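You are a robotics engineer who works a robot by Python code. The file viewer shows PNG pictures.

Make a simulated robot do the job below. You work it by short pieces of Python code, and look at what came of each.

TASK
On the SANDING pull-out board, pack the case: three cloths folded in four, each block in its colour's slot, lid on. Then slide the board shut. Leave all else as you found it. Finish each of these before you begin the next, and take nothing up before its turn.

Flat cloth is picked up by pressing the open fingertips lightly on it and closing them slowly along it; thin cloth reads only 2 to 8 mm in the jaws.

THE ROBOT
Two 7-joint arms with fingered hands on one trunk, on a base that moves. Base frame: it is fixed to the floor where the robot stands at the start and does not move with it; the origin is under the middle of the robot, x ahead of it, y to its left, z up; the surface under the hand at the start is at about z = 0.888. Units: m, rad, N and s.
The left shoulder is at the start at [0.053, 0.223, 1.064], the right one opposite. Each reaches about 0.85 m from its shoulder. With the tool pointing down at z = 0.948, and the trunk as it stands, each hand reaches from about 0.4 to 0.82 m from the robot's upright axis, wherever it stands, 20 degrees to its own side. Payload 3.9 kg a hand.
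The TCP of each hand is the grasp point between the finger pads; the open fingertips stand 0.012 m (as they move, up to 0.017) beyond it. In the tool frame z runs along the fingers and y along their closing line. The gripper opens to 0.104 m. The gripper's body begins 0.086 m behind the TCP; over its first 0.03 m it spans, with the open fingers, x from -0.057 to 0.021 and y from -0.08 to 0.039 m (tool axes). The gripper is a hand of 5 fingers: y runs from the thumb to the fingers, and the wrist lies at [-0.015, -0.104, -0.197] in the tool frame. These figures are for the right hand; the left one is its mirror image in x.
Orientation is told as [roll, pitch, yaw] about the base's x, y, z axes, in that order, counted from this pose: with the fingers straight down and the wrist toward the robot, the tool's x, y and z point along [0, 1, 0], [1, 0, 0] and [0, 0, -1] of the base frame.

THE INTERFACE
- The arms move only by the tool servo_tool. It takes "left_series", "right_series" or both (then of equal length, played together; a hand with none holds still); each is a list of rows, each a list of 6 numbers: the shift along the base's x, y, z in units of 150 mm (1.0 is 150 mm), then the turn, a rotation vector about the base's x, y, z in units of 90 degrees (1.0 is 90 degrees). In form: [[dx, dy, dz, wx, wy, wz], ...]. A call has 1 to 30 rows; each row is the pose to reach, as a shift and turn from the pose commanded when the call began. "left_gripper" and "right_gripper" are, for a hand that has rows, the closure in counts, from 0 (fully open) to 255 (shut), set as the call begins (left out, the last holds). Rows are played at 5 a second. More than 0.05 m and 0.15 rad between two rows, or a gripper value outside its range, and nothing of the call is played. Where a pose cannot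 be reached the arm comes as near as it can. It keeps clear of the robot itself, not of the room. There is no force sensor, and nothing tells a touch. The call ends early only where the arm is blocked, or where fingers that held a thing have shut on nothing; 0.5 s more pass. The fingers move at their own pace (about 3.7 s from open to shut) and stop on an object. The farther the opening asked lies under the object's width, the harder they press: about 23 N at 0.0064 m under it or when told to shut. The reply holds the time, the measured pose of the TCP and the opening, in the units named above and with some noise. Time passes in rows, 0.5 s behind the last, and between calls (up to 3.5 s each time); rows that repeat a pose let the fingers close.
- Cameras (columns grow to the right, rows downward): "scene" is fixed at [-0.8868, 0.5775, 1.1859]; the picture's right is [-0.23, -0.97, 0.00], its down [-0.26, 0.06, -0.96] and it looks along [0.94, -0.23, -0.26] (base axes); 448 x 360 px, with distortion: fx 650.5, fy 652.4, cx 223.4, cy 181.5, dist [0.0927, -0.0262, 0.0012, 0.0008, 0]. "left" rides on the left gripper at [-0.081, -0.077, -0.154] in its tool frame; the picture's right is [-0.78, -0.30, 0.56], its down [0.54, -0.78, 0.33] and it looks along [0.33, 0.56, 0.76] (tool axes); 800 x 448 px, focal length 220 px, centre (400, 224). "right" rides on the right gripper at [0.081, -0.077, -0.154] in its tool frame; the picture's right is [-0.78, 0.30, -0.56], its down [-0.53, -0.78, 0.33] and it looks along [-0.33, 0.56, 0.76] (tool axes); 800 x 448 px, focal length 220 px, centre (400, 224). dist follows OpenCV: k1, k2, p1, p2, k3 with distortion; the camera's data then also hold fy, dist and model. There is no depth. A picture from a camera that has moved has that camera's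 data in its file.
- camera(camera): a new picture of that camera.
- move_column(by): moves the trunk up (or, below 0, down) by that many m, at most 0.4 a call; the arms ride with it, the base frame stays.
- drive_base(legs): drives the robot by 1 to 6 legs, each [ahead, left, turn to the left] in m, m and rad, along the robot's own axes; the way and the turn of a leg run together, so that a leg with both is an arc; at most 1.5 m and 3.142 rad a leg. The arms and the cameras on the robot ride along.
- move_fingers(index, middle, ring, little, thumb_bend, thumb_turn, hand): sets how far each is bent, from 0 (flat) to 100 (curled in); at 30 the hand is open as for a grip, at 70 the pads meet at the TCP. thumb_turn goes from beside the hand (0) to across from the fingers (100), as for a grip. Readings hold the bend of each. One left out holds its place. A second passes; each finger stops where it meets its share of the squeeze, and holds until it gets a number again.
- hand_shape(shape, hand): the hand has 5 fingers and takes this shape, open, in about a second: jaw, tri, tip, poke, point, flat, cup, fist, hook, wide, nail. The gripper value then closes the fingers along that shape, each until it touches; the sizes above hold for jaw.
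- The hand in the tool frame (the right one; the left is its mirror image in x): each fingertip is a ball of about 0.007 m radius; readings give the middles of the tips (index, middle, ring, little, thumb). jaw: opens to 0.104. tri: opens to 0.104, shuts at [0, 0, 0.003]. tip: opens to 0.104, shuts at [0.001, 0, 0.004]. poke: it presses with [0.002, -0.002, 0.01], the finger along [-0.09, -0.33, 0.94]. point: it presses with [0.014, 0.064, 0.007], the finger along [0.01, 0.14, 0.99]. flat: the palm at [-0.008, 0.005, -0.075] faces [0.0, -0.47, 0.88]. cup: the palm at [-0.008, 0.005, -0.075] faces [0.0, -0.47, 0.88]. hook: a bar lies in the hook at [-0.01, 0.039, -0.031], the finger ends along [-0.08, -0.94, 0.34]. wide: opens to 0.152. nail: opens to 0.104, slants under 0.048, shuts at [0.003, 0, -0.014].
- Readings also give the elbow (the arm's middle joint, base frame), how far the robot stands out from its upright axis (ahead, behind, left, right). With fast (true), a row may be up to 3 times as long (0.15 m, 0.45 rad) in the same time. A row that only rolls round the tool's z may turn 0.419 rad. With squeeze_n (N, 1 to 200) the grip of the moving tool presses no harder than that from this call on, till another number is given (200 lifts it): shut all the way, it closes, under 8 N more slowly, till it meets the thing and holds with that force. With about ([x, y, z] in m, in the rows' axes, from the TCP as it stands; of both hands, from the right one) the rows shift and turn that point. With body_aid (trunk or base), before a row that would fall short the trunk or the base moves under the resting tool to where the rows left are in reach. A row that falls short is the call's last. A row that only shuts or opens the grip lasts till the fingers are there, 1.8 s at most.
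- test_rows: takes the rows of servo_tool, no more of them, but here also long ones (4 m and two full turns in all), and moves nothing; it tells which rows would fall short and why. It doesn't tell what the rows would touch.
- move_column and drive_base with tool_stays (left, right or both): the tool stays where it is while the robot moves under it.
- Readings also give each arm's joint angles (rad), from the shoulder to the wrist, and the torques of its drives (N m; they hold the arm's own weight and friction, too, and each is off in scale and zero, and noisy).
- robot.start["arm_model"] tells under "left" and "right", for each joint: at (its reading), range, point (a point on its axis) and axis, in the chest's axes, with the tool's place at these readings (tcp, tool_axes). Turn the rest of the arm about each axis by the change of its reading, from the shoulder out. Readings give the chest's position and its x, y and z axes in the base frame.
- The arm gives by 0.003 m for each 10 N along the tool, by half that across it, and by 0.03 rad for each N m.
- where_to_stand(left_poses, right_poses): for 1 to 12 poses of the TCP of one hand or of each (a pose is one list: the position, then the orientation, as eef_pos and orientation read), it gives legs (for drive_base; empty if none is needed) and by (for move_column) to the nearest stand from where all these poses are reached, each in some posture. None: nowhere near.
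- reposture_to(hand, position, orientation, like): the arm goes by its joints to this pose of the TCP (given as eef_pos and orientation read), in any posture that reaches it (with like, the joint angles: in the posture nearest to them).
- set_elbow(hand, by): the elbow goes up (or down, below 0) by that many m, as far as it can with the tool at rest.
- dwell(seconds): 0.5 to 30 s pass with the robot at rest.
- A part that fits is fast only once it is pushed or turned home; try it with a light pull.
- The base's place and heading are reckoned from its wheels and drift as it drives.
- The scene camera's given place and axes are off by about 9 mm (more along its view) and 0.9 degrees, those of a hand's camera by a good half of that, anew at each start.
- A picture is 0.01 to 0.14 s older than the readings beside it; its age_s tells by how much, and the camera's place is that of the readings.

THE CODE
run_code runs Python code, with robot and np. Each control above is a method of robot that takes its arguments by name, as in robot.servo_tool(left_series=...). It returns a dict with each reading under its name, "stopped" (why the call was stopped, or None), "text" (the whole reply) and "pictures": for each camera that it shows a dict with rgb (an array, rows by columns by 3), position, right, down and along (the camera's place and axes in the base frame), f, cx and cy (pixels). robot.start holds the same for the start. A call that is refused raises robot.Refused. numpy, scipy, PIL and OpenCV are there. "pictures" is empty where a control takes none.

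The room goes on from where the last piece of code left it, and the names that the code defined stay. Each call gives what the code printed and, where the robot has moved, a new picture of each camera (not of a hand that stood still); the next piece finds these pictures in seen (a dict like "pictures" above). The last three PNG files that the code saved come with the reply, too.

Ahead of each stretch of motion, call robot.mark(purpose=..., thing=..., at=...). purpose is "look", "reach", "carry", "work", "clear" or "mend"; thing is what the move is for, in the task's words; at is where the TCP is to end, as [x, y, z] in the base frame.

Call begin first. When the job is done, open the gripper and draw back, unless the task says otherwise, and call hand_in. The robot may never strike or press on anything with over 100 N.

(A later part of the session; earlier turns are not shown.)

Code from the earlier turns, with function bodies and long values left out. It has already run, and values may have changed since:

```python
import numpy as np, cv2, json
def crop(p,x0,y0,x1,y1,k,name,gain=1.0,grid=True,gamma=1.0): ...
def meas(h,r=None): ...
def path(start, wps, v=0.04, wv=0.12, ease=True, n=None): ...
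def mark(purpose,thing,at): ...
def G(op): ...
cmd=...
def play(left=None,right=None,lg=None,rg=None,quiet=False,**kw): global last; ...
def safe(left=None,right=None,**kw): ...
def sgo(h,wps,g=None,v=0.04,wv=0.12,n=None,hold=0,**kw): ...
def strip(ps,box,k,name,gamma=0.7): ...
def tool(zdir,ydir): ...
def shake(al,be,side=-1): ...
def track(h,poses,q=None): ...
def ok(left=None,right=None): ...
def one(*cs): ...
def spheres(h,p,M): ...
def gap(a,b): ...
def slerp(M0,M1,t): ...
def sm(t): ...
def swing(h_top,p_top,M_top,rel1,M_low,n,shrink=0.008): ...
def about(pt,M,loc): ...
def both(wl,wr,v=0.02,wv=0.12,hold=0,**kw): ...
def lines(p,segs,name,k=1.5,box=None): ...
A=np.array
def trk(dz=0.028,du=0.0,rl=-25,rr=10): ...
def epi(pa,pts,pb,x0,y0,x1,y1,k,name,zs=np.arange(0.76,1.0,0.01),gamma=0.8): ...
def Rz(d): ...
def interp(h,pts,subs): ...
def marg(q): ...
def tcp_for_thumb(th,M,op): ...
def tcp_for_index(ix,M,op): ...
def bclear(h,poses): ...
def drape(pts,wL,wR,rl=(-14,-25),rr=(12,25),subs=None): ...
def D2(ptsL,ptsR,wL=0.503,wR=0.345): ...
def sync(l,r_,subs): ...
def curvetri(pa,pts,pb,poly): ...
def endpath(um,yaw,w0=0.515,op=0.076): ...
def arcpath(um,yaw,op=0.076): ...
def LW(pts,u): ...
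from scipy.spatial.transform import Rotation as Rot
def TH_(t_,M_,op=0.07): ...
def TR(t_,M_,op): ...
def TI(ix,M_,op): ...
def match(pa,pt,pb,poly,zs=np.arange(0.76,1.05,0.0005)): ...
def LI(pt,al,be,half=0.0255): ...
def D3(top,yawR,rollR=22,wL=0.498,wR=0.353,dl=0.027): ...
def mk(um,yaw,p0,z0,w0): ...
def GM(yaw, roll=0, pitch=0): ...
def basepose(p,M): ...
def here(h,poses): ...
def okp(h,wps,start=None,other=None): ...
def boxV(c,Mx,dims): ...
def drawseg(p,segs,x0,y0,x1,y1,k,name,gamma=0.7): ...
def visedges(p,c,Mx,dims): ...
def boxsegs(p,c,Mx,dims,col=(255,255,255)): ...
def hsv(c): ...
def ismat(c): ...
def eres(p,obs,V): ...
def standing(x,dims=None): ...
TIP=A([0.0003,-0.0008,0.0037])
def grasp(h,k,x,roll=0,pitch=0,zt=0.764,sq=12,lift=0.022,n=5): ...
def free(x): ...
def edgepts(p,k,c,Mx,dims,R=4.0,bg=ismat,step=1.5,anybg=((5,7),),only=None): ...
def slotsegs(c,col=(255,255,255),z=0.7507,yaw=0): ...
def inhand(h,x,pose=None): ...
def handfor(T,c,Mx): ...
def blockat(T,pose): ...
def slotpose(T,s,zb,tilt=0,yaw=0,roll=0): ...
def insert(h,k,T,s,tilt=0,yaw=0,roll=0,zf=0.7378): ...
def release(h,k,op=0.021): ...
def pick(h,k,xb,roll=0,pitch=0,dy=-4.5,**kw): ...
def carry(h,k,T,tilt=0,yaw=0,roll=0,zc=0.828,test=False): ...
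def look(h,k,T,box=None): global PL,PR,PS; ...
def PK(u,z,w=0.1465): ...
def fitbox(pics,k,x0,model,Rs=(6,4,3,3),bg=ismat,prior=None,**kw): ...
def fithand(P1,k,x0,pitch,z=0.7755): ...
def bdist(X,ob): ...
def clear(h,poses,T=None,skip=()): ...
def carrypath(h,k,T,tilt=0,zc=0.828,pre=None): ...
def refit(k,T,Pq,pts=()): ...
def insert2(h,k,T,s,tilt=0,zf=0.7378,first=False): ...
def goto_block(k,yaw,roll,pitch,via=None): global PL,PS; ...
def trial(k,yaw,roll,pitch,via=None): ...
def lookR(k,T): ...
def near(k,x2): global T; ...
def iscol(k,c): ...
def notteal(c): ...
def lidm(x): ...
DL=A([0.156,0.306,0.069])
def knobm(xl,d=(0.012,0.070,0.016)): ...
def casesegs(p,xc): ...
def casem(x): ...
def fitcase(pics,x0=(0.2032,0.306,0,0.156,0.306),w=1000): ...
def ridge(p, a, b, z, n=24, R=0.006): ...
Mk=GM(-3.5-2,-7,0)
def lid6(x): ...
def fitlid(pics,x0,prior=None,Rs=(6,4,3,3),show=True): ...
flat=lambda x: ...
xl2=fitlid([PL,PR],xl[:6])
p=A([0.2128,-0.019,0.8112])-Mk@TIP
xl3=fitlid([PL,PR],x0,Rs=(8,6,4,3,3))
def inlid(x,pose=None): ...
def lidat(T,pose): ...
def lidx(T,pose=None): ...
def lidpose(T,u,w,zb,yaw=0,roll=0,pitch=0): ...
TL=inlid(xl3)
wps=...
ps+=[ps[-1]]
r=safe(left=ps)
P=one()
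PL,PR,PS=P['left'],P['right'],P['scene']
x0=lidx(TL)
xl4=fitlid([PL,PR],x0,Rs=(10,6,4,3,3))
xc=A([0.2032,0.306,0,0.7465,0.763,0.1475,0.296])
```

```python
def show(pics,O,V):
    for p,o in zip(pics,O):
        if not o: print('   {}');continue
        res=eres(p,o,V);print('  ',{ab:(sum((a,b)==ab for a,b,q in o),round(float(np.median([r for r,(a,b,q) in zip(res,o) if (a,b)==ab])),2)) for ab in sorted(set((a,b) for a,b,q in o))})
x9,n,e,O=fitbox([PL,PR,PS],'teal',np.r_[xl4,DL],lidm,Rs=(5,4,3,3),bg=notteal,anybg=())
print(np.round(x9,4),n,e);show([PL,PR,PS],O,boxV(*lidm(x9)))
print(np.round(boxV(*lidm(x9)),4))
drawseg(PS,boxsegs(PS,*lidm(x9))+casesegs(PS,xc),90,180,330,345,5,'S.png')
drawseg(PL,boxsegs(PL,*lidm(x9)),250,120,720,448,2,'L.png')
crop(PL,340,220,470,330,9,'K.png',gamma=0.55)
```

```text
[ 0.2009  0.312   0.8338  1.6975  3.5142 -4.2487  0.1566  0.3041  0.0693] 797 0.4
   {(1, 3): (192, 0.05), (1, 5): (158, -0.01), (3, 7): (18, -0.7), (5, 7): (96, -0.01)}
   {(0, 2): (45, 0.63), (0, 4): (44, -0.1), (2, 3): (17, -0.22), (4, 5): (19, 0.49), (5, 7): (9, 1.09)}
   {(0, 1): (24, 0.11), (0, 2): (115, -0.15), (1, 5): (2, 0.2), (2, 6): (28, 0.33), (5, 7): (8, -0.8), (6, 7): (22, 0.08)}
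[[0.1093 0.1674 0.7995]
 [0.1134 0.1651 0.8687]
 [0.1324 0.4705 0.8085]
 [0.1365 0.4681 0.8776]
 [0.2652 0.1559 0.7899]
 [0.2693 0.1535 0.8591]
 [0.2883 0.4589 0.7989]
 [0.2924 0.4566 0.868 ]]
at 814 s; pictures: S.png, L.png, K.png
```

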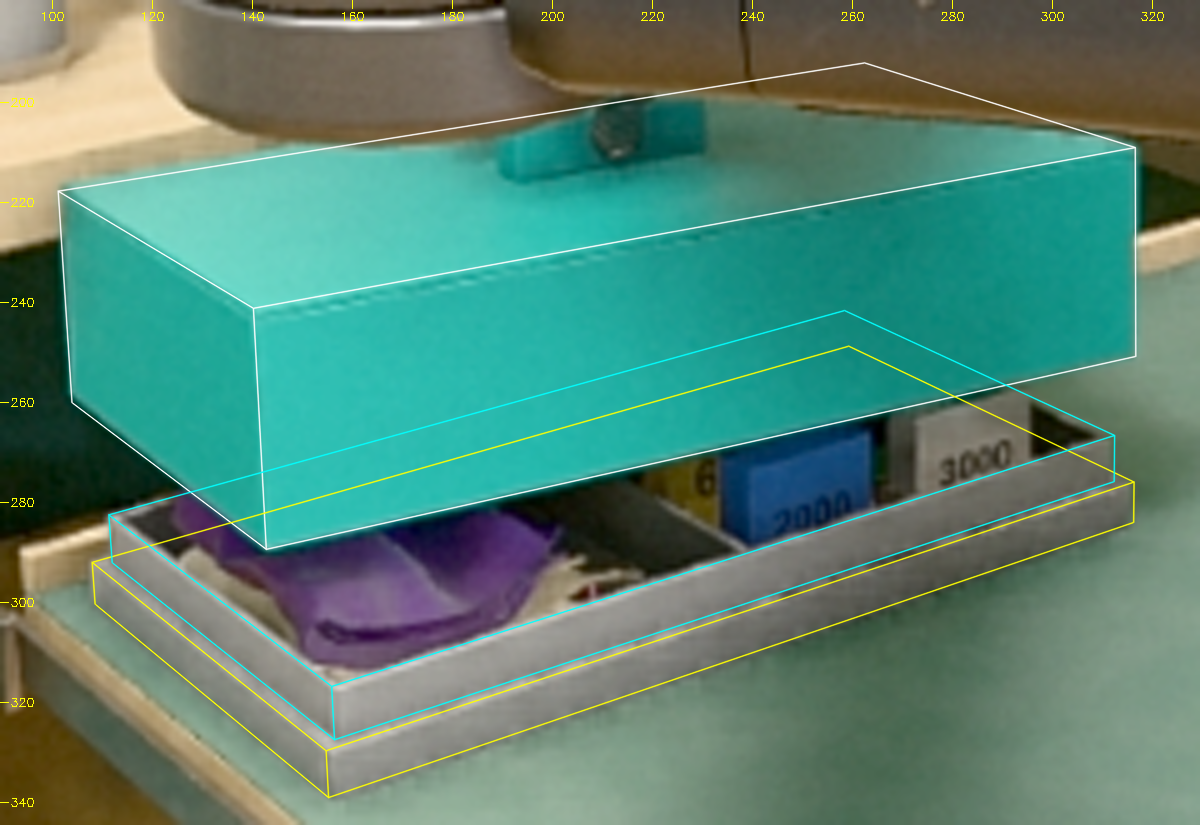

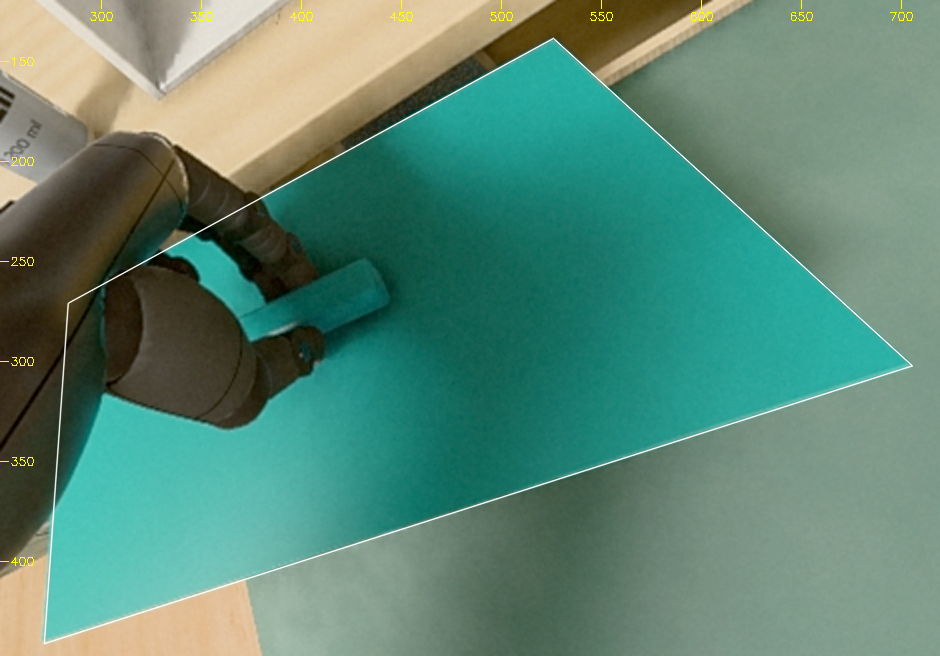

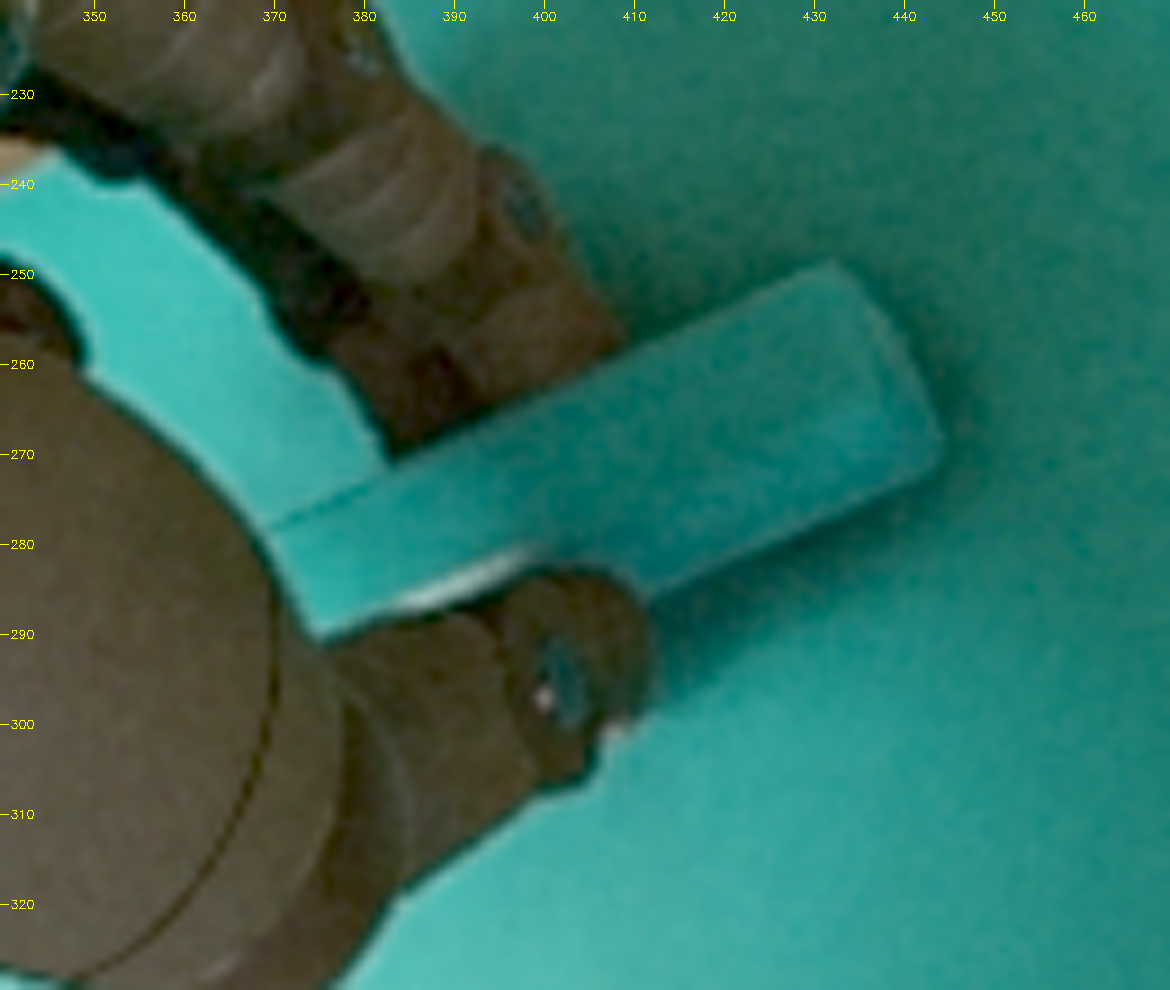

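```python
DL=A([0.156,0.3045,0.069])
TL=inlid(x9[:6])
def golid(u,w,zb,n=4,yaw=0,roll=0,pitch=0,Rs=(8,5,4,3,3),purpose='carry'):
    global PL,PR,PS,xl4,TL,r
    err=meas('left')[0]-cmd['left'][0];err*=0.6;err[2]=0
    p,M=lidpose(TL,u,w,zb,yaw,roll,pitch);p=p-err
    mark(purpose,'lid',p)
    ps=path(cmd['left'],[(p,M)],n=n)
    r=safe(left=ps+[ps[-1]])
    seelid(Rs)
def seelid(Rs=(8,5,4,3,3)):
    global PL,PR,PS,xl4
    P=one();PL,PR,PS=P['left'],P['right'],P['scene']
    x0=lidx(TL);print('expected',np.round(x0,4))
    xl4=fitlid([PL,PR,PS],x0,Rs=Rs)
    print('bottom corners',np.round(boxV(*lid6(xl4))[::2],4).tolist())
    drawseg(PR,boxsegs(PR,*lid6(xl4))+casesegs(PR,xc),195,10,385,165,6,'R.png')
    drawseg(PS,boxsegs(PS,*lid6(xl4))+casesegs(PS,xc),90,200,330,345,5,'S.png')
golid(0.2022,0.309,0.792,n=5)
```

```text
t 815.2 stopped: None
  left [0.2048 0.3084 0.877 ] [-9.1 -3.4  1.2] open 0.0065 err [ 0.7  0.4 -0.3] elbow [-0.124  0.571  1.057] 
     q [1.679, 0.735, -1.52, 1.6, 1.037, -1.061, 1.066] tq [26.91, 0.01, 10.8, 0.75, -0.58, 0.63, 0.1]
expected [ 0.2027  0.309   0.8262  0.0607 -0.0767 -0.1634]
[ 0.2023  0.305   0.8269 -0.9791  1.4322  2.7566] 675 0.37
   {(0, 1): (19, -0.01), (0, 2): (32, -0.33), (1, 5): (155, -0.04), (3, 7): (11, 0.62), (5, 7): (114, 0.11)}
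   {(0, 2): (81, 0.2), (0, 4): (36, -0.15), (2, 3): (24, 0.21), (4, 5): (18, 0.53)}
   {(0, 1): (19, 0.52), (0, 2): (106, -0.13), (2, 6): (36, 0.06), (6, 7): (24, 0.33)}
bottom corners [[0.1309, 0.1486, 0.797], [0.1162, 0.4527, 0.7918], [0.2867, 0.1561, 0.7931], [0.2719, 0.4602, 0.7879]]
at 815 s; pictures: scene, left, R.png, S.png
```

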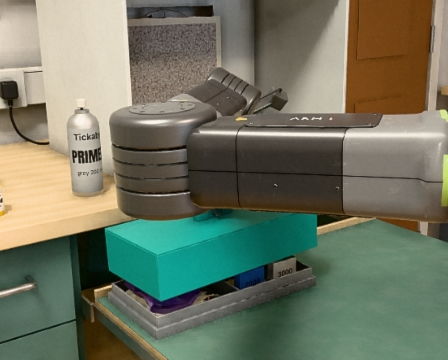

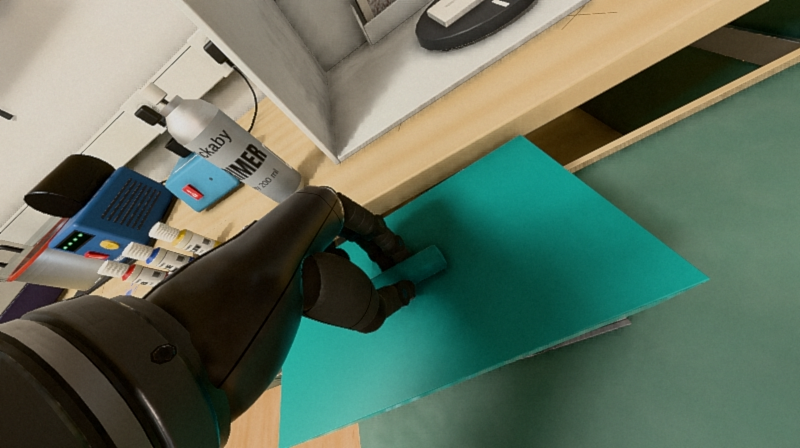

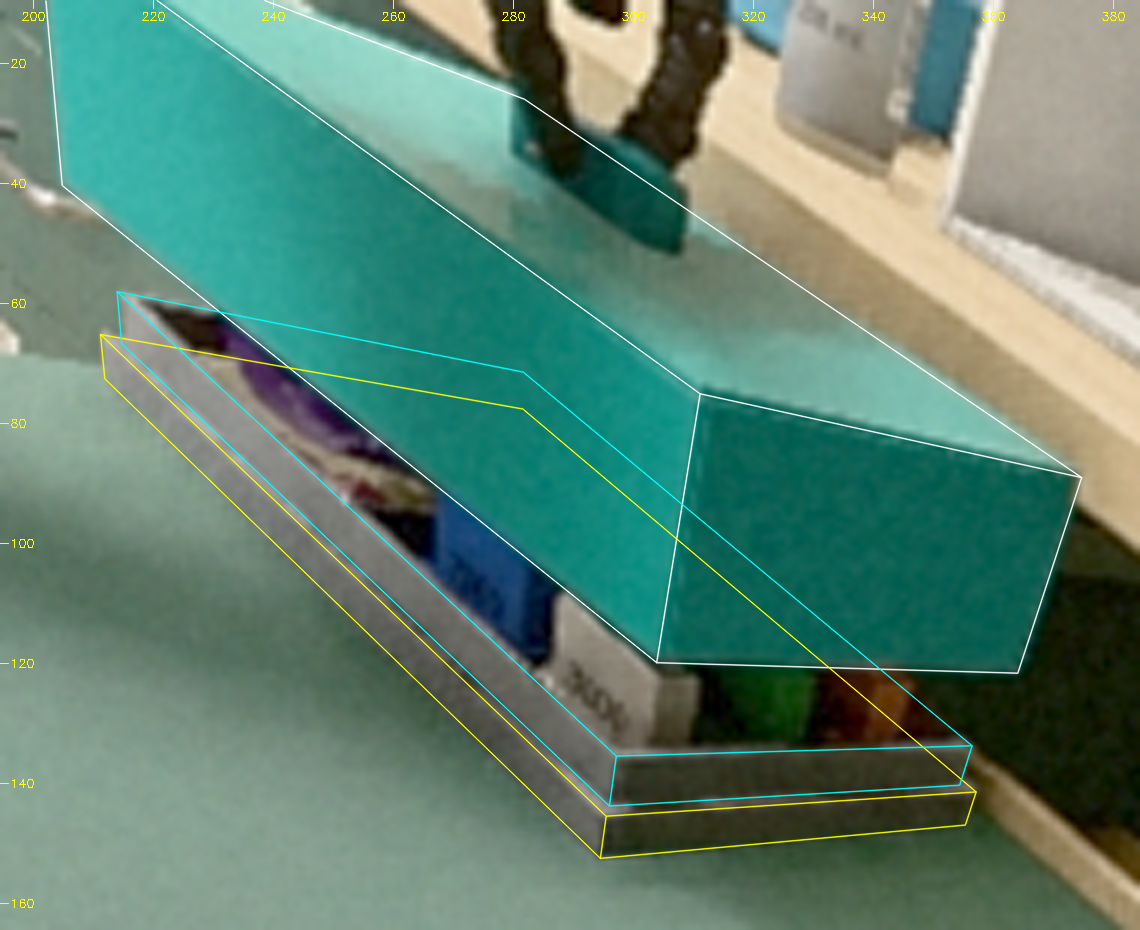

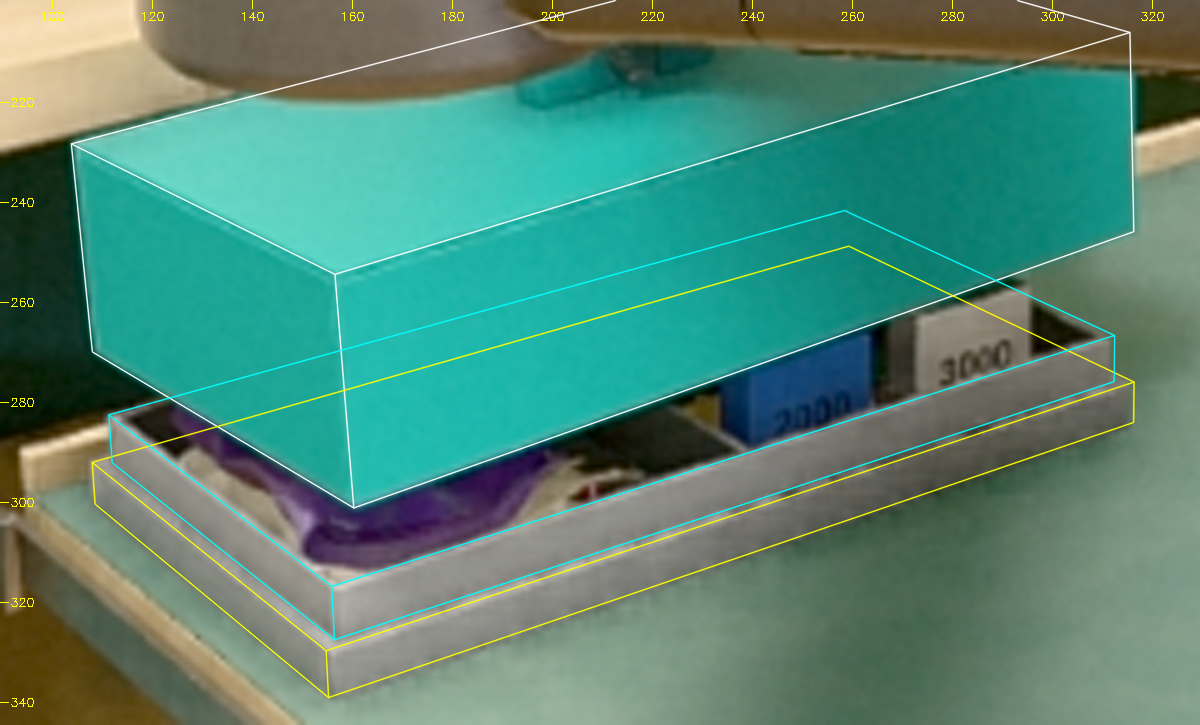

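```python
TL=inlid(xl4)
seelid()
print(r['left_fingertips'],r.get('left_fingers'), [k for k in r.keys()])
```

```text
expected [ 0.2023  0.305   0.8269 -0.9791  1.4322  2.7566]
[ 0.2023  0.305   0.8269 -0.9788  1.4322  2.7603] 687 0.38
   {(0, 1): (20, -0.03), (0, 2): (39, -0.32), (1, 5): (155, -0.05), (3, 7): (18, 0.36), (5, 7): (114, 0.11)}
   {(0, 2): (80, 0.24), (0, 4): (36, -0.11), (2, 3): (24, 0.18), (4, 5): (16, 0.54)}
   {(0, 1): (19, 0.59), (0, 2): (106, -0.13), (2, 6): (36, 0.06), (6, 7): (24, 0.31)}
bottom corners [[0.1309, 0.1486, 0.797], [0.1162, 0.4527, 0.7918], [0.2867, 0.1561, 0.7931], [0.2719, 0.4602, 0.7879]]
[[-0.0084, 0.0085, 0.004], [0.0087, 0.0082, 0.0042], [0.0249, -0.004, -0.0662], [0.0374, -0.0061, -0.0701], [-0.0008, -0.0165, 0.0031]] None ['stopped', 'text', 'time_s', 'left_eef_pos', 'left_orientation', 'left_opening', 'left_shape', 'left_bend', 'left_fingertips', 'left_joint angles', 'left_joint torques', 'left_elbow', 'right_eef_pos', 'right_orientation', 'right_opening', 'right_shape', 'right_bend', 'right_fingertips', 'right_joint angles', 'right_joint torques', 'right_elbow', "left joints allow a turn about the tool's z of", 'trunk travel left (down, up)', 'robot x, y, heading', 'stands out', 'chest position', 'chest axes', 'pictures']
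at 815 s; pictures: R.png, S.png
```

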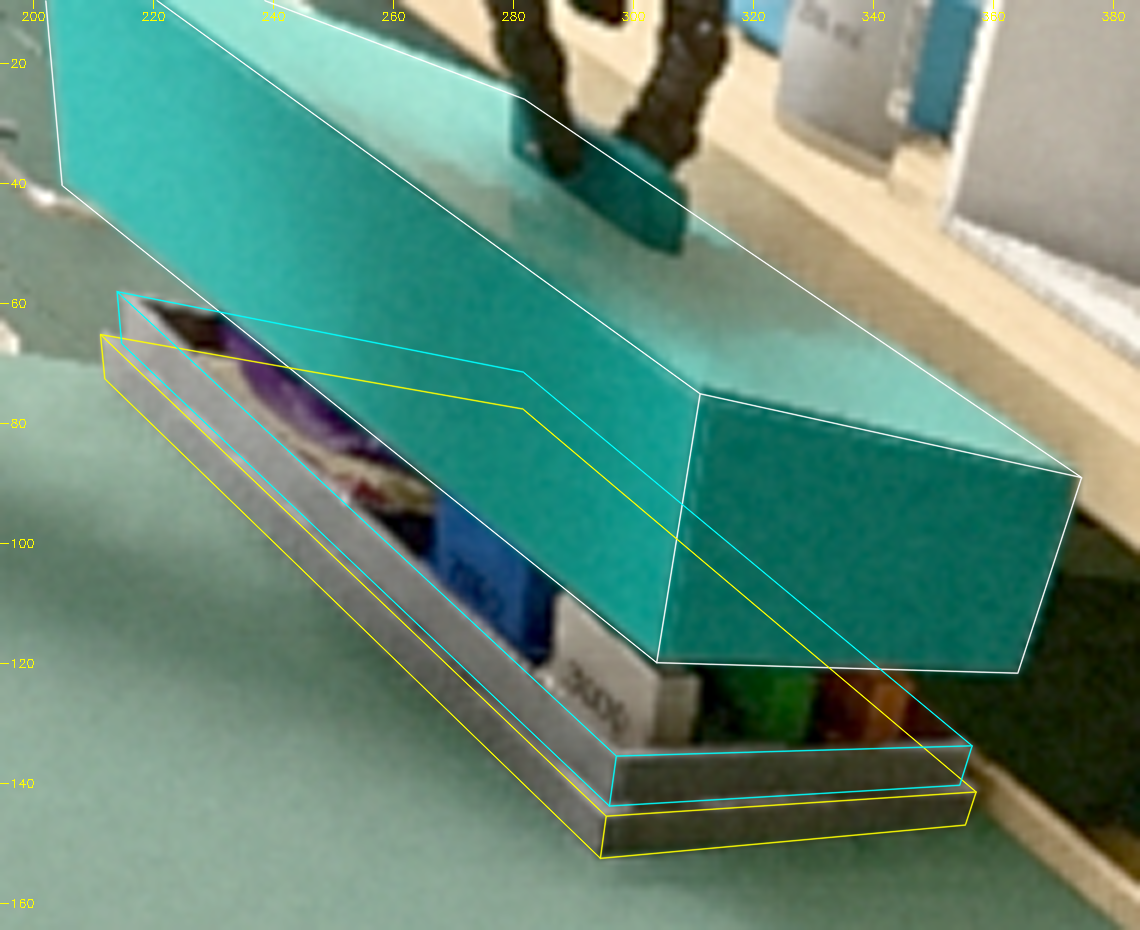

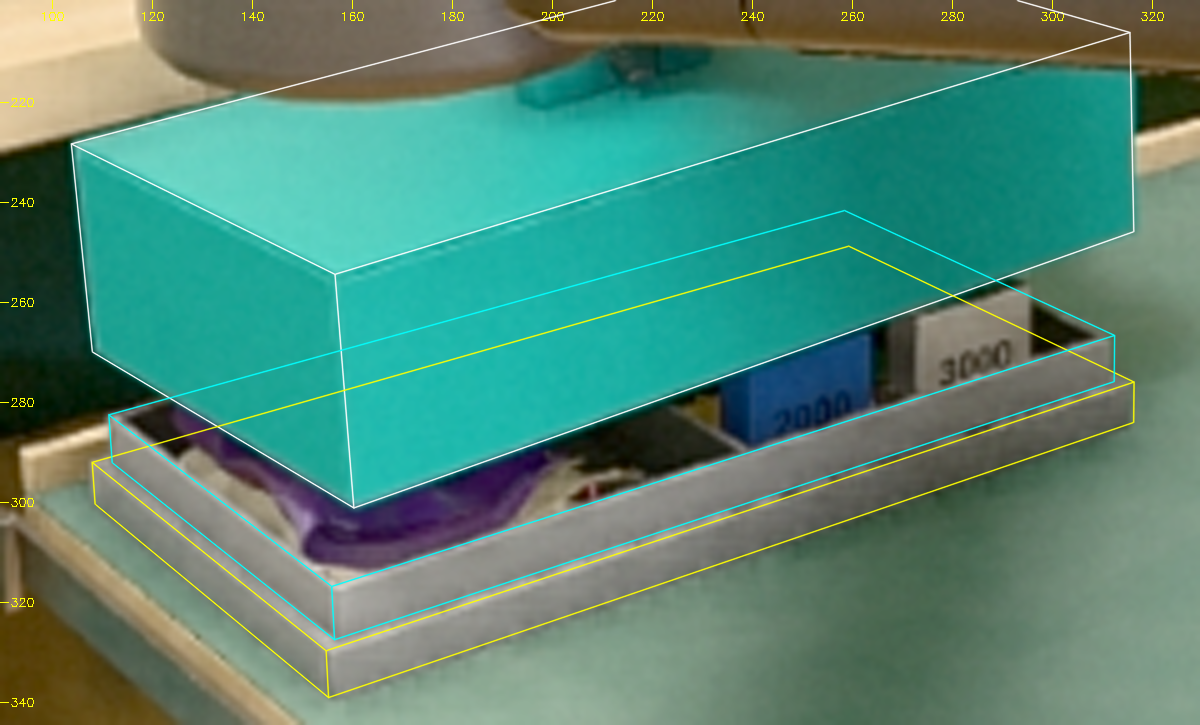

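```python
golid(0.2032,0.308,0.779,n=6)
print(r['left_fingertips'])
```

```text
t 816.7 stopped: None
  left [0.2042 0.3108 0.8634] [-8.4 -4.7 -1.4] open 0.0067 err [-0.   0.6 -0.3] elbow [-0.128  0.575  1.049] 
     q [1.649, 0.752, -1.527, 1.613, 1.005, -1.009, 1.035] tq [26.77, -0.56, 10.73, 0.85, -0.6, 0.62, 0.12]
expected [ 0.2027  0.3081  0.8132 -0.3299  0.096   0.2353]
[ 0.2028  0.3077  0.8135 -1.5014 -1.1725 -4.5987] 819 0.33
   {(1, 3): (183, -0.03), (1, 5): (168, -0.0), (3, 7): (14, 0.26), (5, 7): (125, 0.05)}
   {(0, 2): (57, 0.23), (0, 4): (43, 0.27), (2, 3): (9, 0.3), (4, 5): (19, 0.67), (5, 7): (4, 1.07)}
   {(0, 1): (22, -0.42), (0, 2): (115, -0.07), (2, 6): (32, -0.49), (5, 7): (5, 0.28), (6, 7): (23, -0.43)}
bottom corners [[0.1134, 0.1613, 0.7815], [0.138, 0.4647, 0.7735], [0.2689, 0.1488, 0.7846], [0.2935, 0.4522, 0.7767]]
[[-0.0088, 0.0076, 0.0042], [0.0091, 0.009, 0.005], [0.0249, -0.004, -0.0662], [0.0374, -0.0061, -0.0701], [-0.0005, -0.0163, 0.0036]]
at 817 s; pictures: scene, left, R.png, S.png
```

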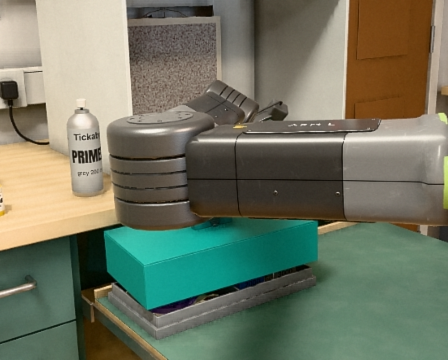

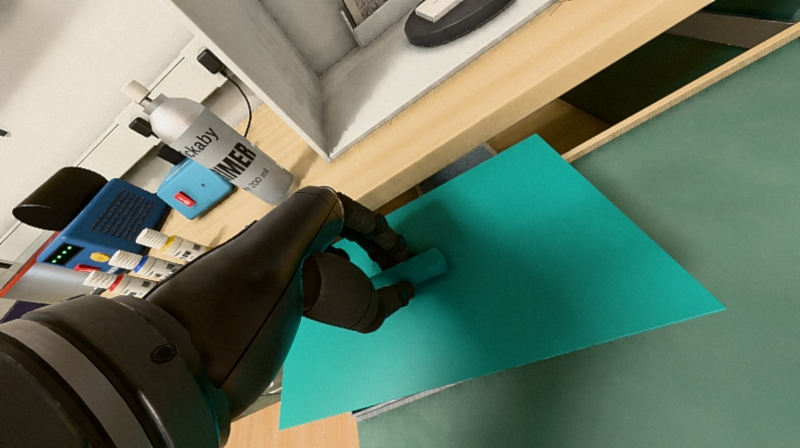

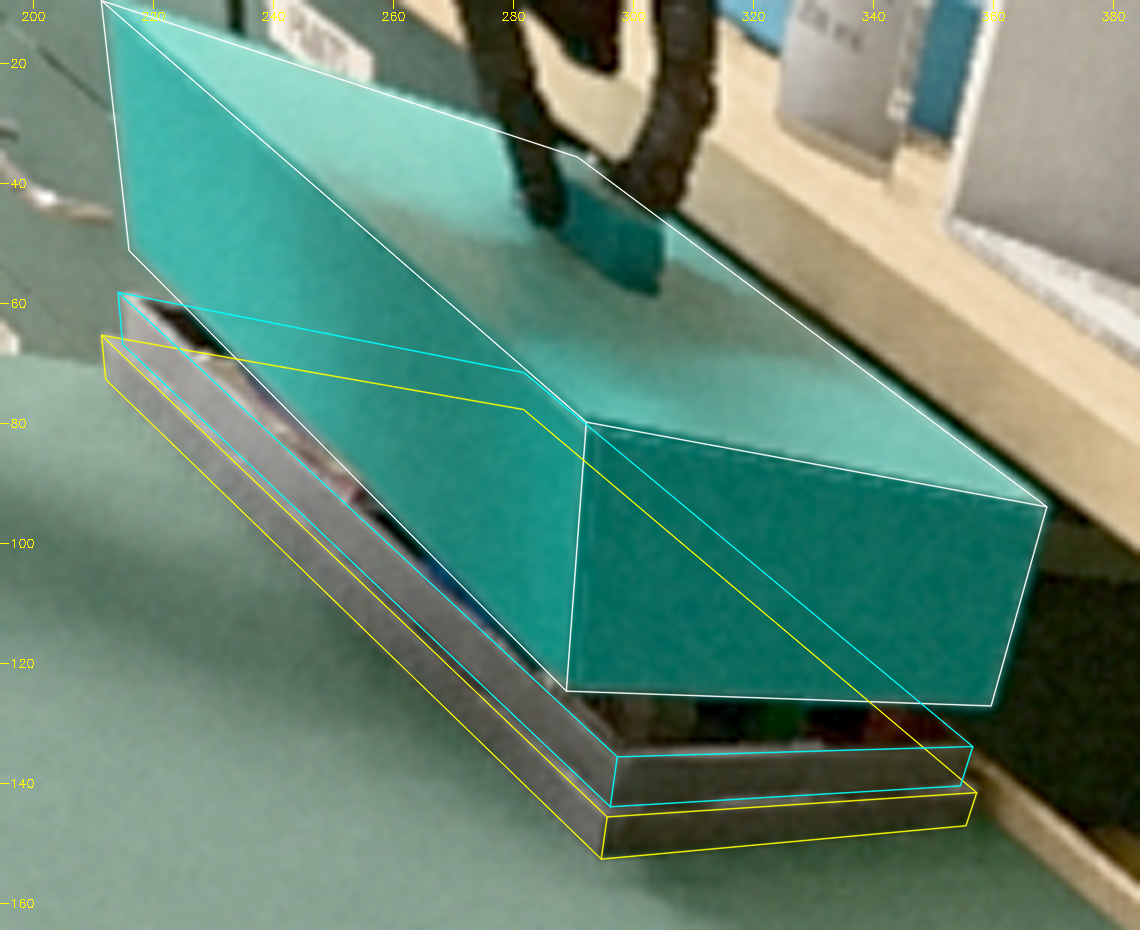

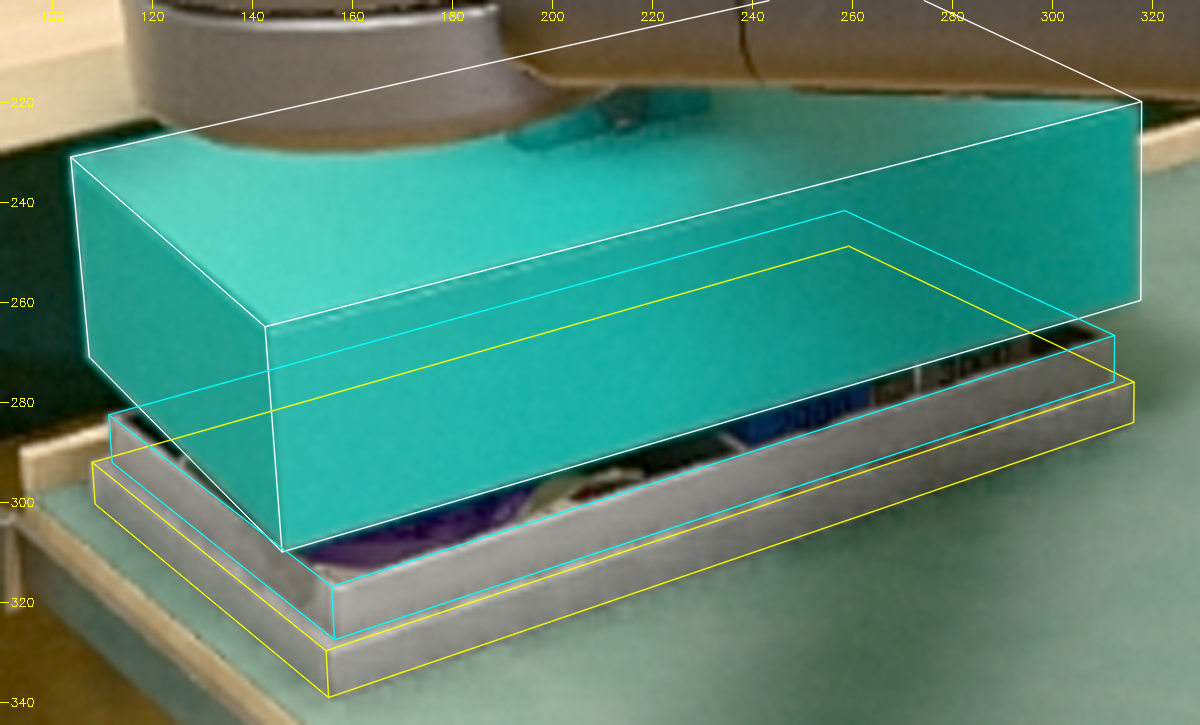

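```python
TL=inlid(xl4)
r=robot.dwell(seconds=1.0);last=r
print(r['left_fingertips'],r['left_bend'])
seelid()
```

```text
[[-0.0088, 0.0076, 0.0042], [0.0091, 0.009, 0.005], [0.0249, -0.004, -0.0662], [0.0374, -0.0061, -0.0701], [-0.0005, -0.0163, 0.0036]] [70.0, 69.0, 100.0, 100.0, 62.0, 100.0]
expected [ 0.2029  0.3071  0.8135 -1.5014 -1.1725 -4.5987]
[ 0.2027  0.307   0.8135 -1.7157 -1.1887 -4.7121] 816 0.34
   {(1, 3): (182, -0.02), (1, 5): (169, 0.01), (3, 7): (22, -0.1), (5, 7): (124, 0.03)}
   {(0, 2): (49, 0.28), (0, 4): (43, 0.26), (2, 3): (8, 0.3), (4, 5): (19, 0.71), (5, 7): (4, 0.94)}
   {(0, 1): (22, -0.45), (0, 2): (115, -0.06), (2, 6): (32, -0.45), (5, 7): (4, 0.2), (6, 7): (23, -0.37)}
bottom corners [[0.113, 0.1606, 0.782], [0.1382, 0.464, 0.7729], [0.2685, 0.1478, 0.7852], [0.2936, 0.4511, 0.7761]]
at 818 s; pictures: scene, R.png, S.png
```

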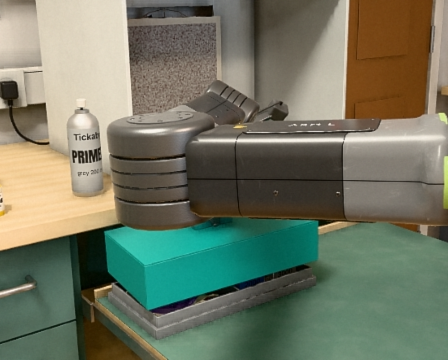

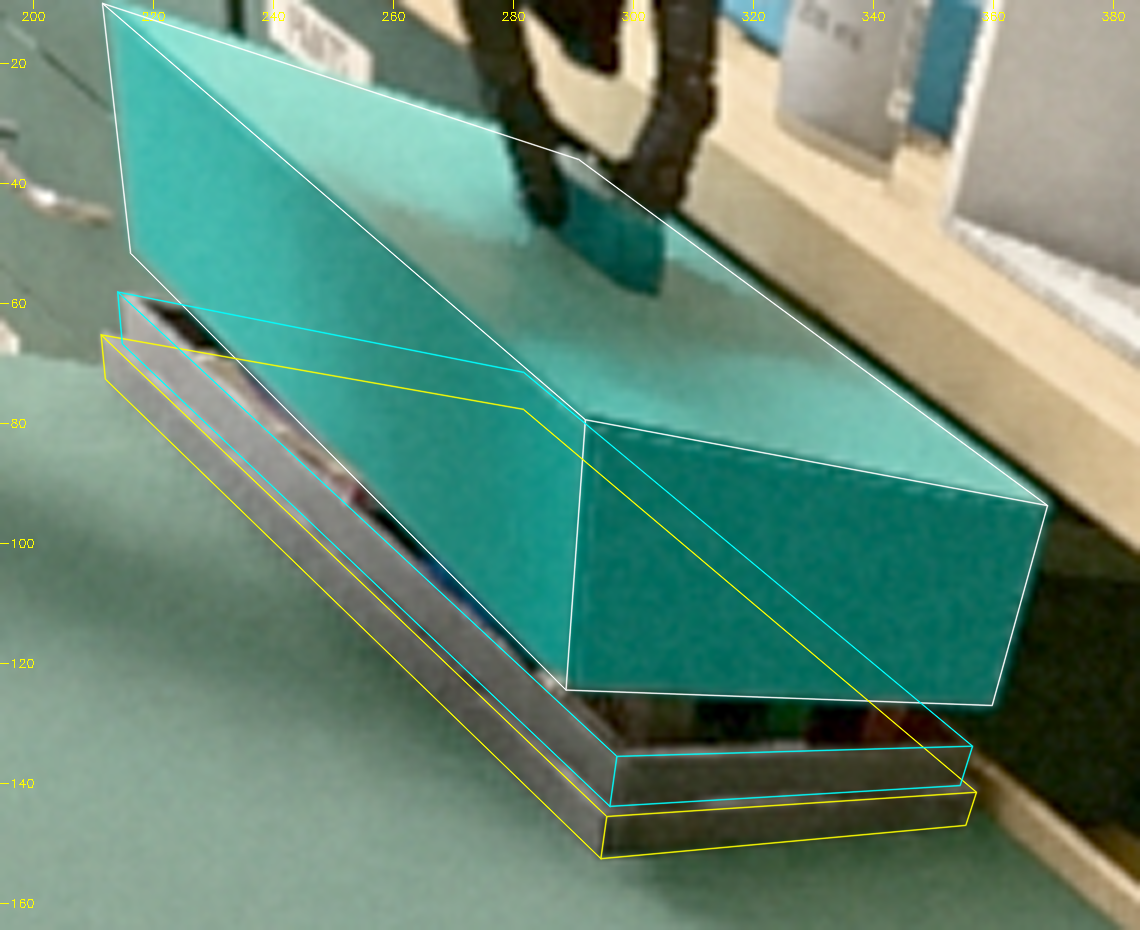

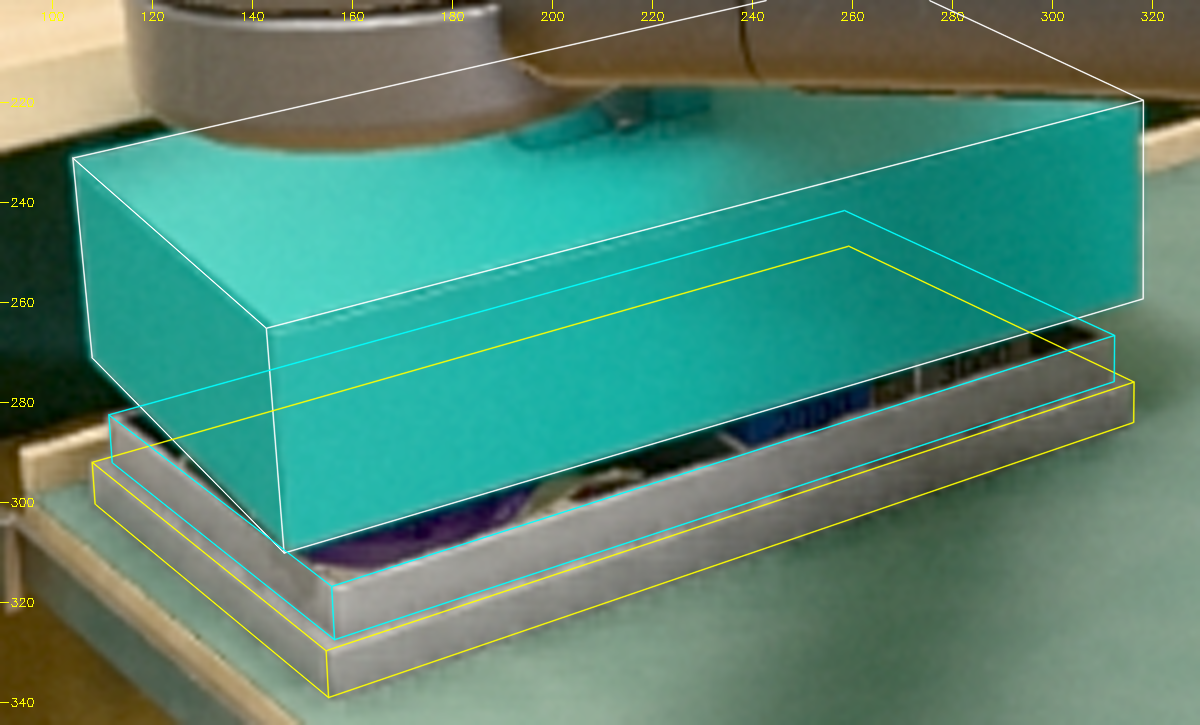

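```python
def smooth(a,b,n):
    s=(1-np.cos(np.pi*np.arange(1,n+1)/n))/2
    return [(a[0]+(b[0]-a[0])*t,slerp(a[1],b[1],t)) for t in s]
def golid(u,w,zb,n=4,yaw=0,roll=0,pitch=0,Rs=(10,7,5,4,3,3),purpose='carry',keep=False):
    global r
    err=meas('left')[0]-cmd['left'][0];err*=0.6;err[2]=0
    p,M=lidpose(TL,u,w,zb,yaw,roll,pitch);p=p-err
    mark(purpose,'lid',p)
    ps=smooth(cmd['left'],(p,M),n)
    r=safe(left=ps+[ps[-1]]);print(r['left_fingertips'])
    seelid(Rs)
TL=inlid(xl4)
golid(0.2032,0.3075,0.774,n=15,yaw=-0.3)
```

```text
t 821.4 stopped: None
  left [0.2058 0.3097 0.8581] [-6.5 -3.8  2.7] open 0.0057 err [ 0.3  0.3 -0.3] elbow [-0.12   0.564  1.053] 
     q [1.665, 0.712, -1.559, 1.6, 0.962, -1.077, 1.127] tq [27.97, -0.49, 10.66, 0.32, -0.64, 0.53, 0.06]
[[-0.008, 0.0096, 0.0048], [0.005, 0.0064, 0.0041], [0.0249, -0.004, -0.0662], [0.0374, -0.0061, -0.0701], [-0.0028, -0.0175, 0.0032]]
expected [ 0.2036  0.308   0.8082  0.1716 -0.1624 -0.5223]
[0.2045 0.3071 0.8076 1.344  0.9164 9.1526] 624 0.37
   {(0, 1): (19, 0.24), (1, 5): (146, -0.06), (3, 7): (7, -0.01), (5, 7): (112, 0.06)}
   {(0, 2): (91, 0.1), (0, 4): (14, -0.35), (2, 3): (25, 0.61), (4, 5): (11, 0.47), (5, 7): (11, 1.33)}
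   {(0, 1): (22, -0.23), (0, 2): (96, -0.24), (1, 5): (2, 0.57), (2, 6): (43, 0.09), (5, 7): (1, 0.47), (6, 7): (24, 0.06)}
bottom corners [[0.151, 0.1452, 0.7708], [0.1026, 0.4457, 0.7779], [0.305, 0.17, 0.7683], [0.2566, 0.4705, 0.7754]]
at 822 s; pictures: scene, left, R.png, S.png
```

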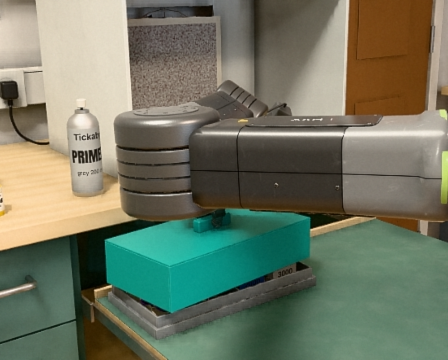

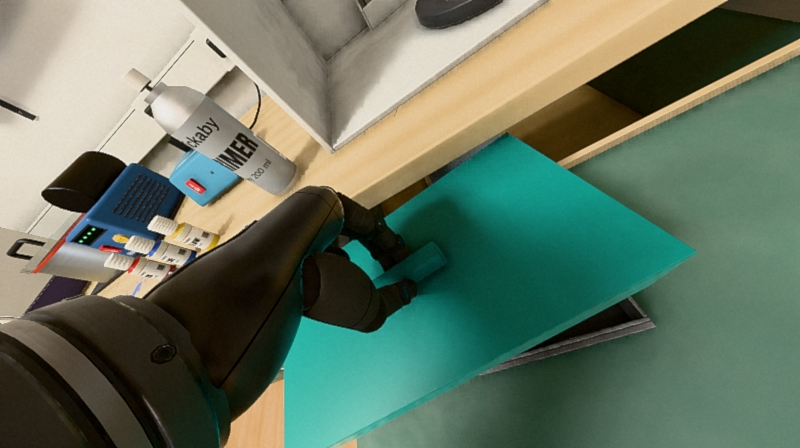

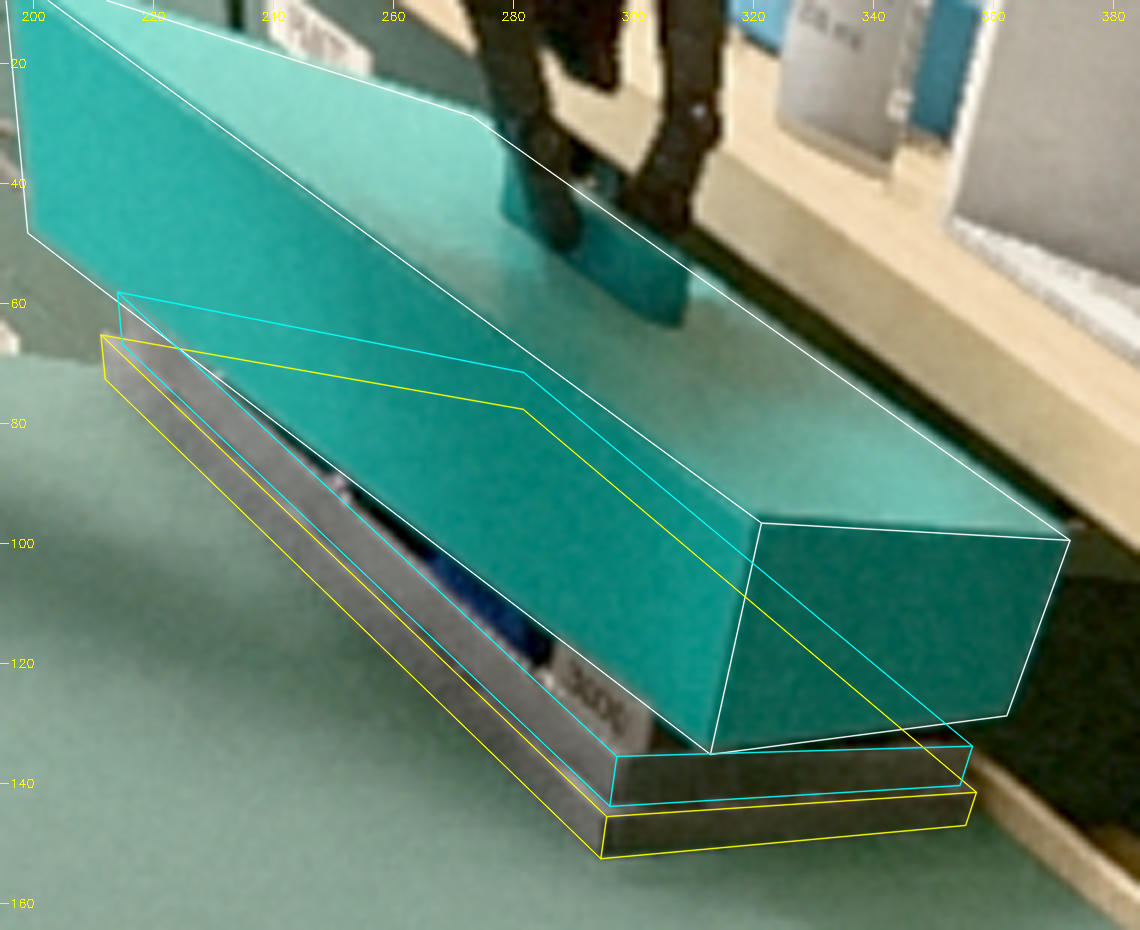

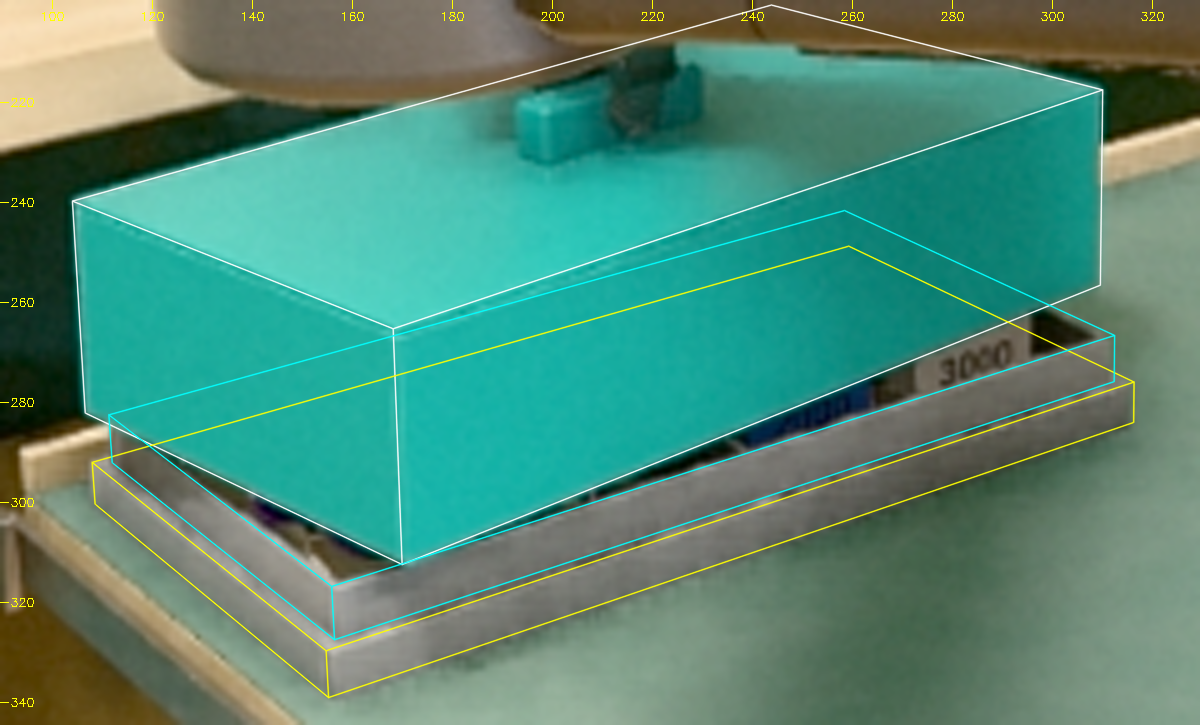

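```python
TL=inlid(xl4);seelid()
print(r['text'])
```

```text
expected [0.2045 0.3071 0.8076 1.344  0.9164 9.1526]
[0.2041 0.3076 0.8077 1.4385 1.0891 9.1391] 625 0.37
   {(0, 1): (18, 0.09), (1, 5): (146, -0.05), (3, 7): (8, 0.49), (5, 7): (110, 0.1)}
   {(0, 2): (91, 0.27), (0, 4): (23, -0.13), (2, 3): (25, 0.28), (4, 5): (4, 0.41), (5, 7): (12, 1.23)}
   {(0, 1): (22, -0.17), (0, 2): (96, -0.33), (1, 5): (2, 0.66), (2, 6): (43, 0.14), (5, 7): (1, 0.47), (6, 7): (24, 0.26)}
bottom corners [[0.1504, 0.1457, 0.7709], [0.1022, 0.4463, 0.7785], [0.3044, 0.1705, 0.7679], [0.2562, 0.4711, 0.7756]]
time_s: 821.4
left_eef_pos: [0.085, 0.362, 0.8581]
left_orientation: [-0.113, -0.066, 0.403]
left_opening: 0.0057
left_shape: tri
left_bend: [68.0, 69.0, 100.0, 100.0, 62.0, 100.0]
left_fingertips: [[-0.008, 0.0096, 0.0048], [0.005, 0.0064, 0.0041], [0.0249, -0.004, -0.0662], [0.0374, -0.0061, -0.0701], [-0.0028, -0.0175, 0.0032]]
left_joint angles: [1.665, 0.712, -1.559, 1.6, 0.962, -1.077, 1.127]
left_joint torques: [27.97, -0.49, 10.66, 0.32, -0.64, 0.53, 0.06]
left_elbow: [-0.309, 0.487, 1.053]
right_eef_pos: [0.0709, -0.1345, 0.8305]
right_orientation: [0.267, -0.319, 0.834]
right_opening: 0.0248
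right_shape: tip
right_bend: [60.0, 93.0, 95.0, 96.0, 61.0, 100.0]
right_fingertips: [[-0.0005, 0.0189, 0.0035], [-0.0076, -0.0036, -0.0483], [-0.0253, -0.0069, -0.0544], [-0.0358, -0.0076, -0.0614], [0.0002, -0.0196, 0.0034]]
right_joint angles: [0.939, 1.534, -1.082, 2.032, 1.937, -0.386, -0.311]
right_joint torques: [5.23, 6.97, 4.62, 1.48, 0.34, 0.8, -0.15]
right_elbow: [-0.193, -0.505, 1.053]
left joints allow a turn about the tool's z of: [1.92, -2.094]
trunk travel left (down, up): [-0.189, 0.202]
robot x, y, heading: [-0.4565, -0.0145, 0.349]
stands out: [0.69, 0.42, 0.49, 0.62]
chest position: [-0.4437, -0.0124, 1.072]
chest axes: [[0.9282, 0.3415, -0.1475], [-0.3451, 0.9386, 0.0008], [0.1387, 0.0502, 0.9891]]
at 822 s; pictures: R.png, S.png
```

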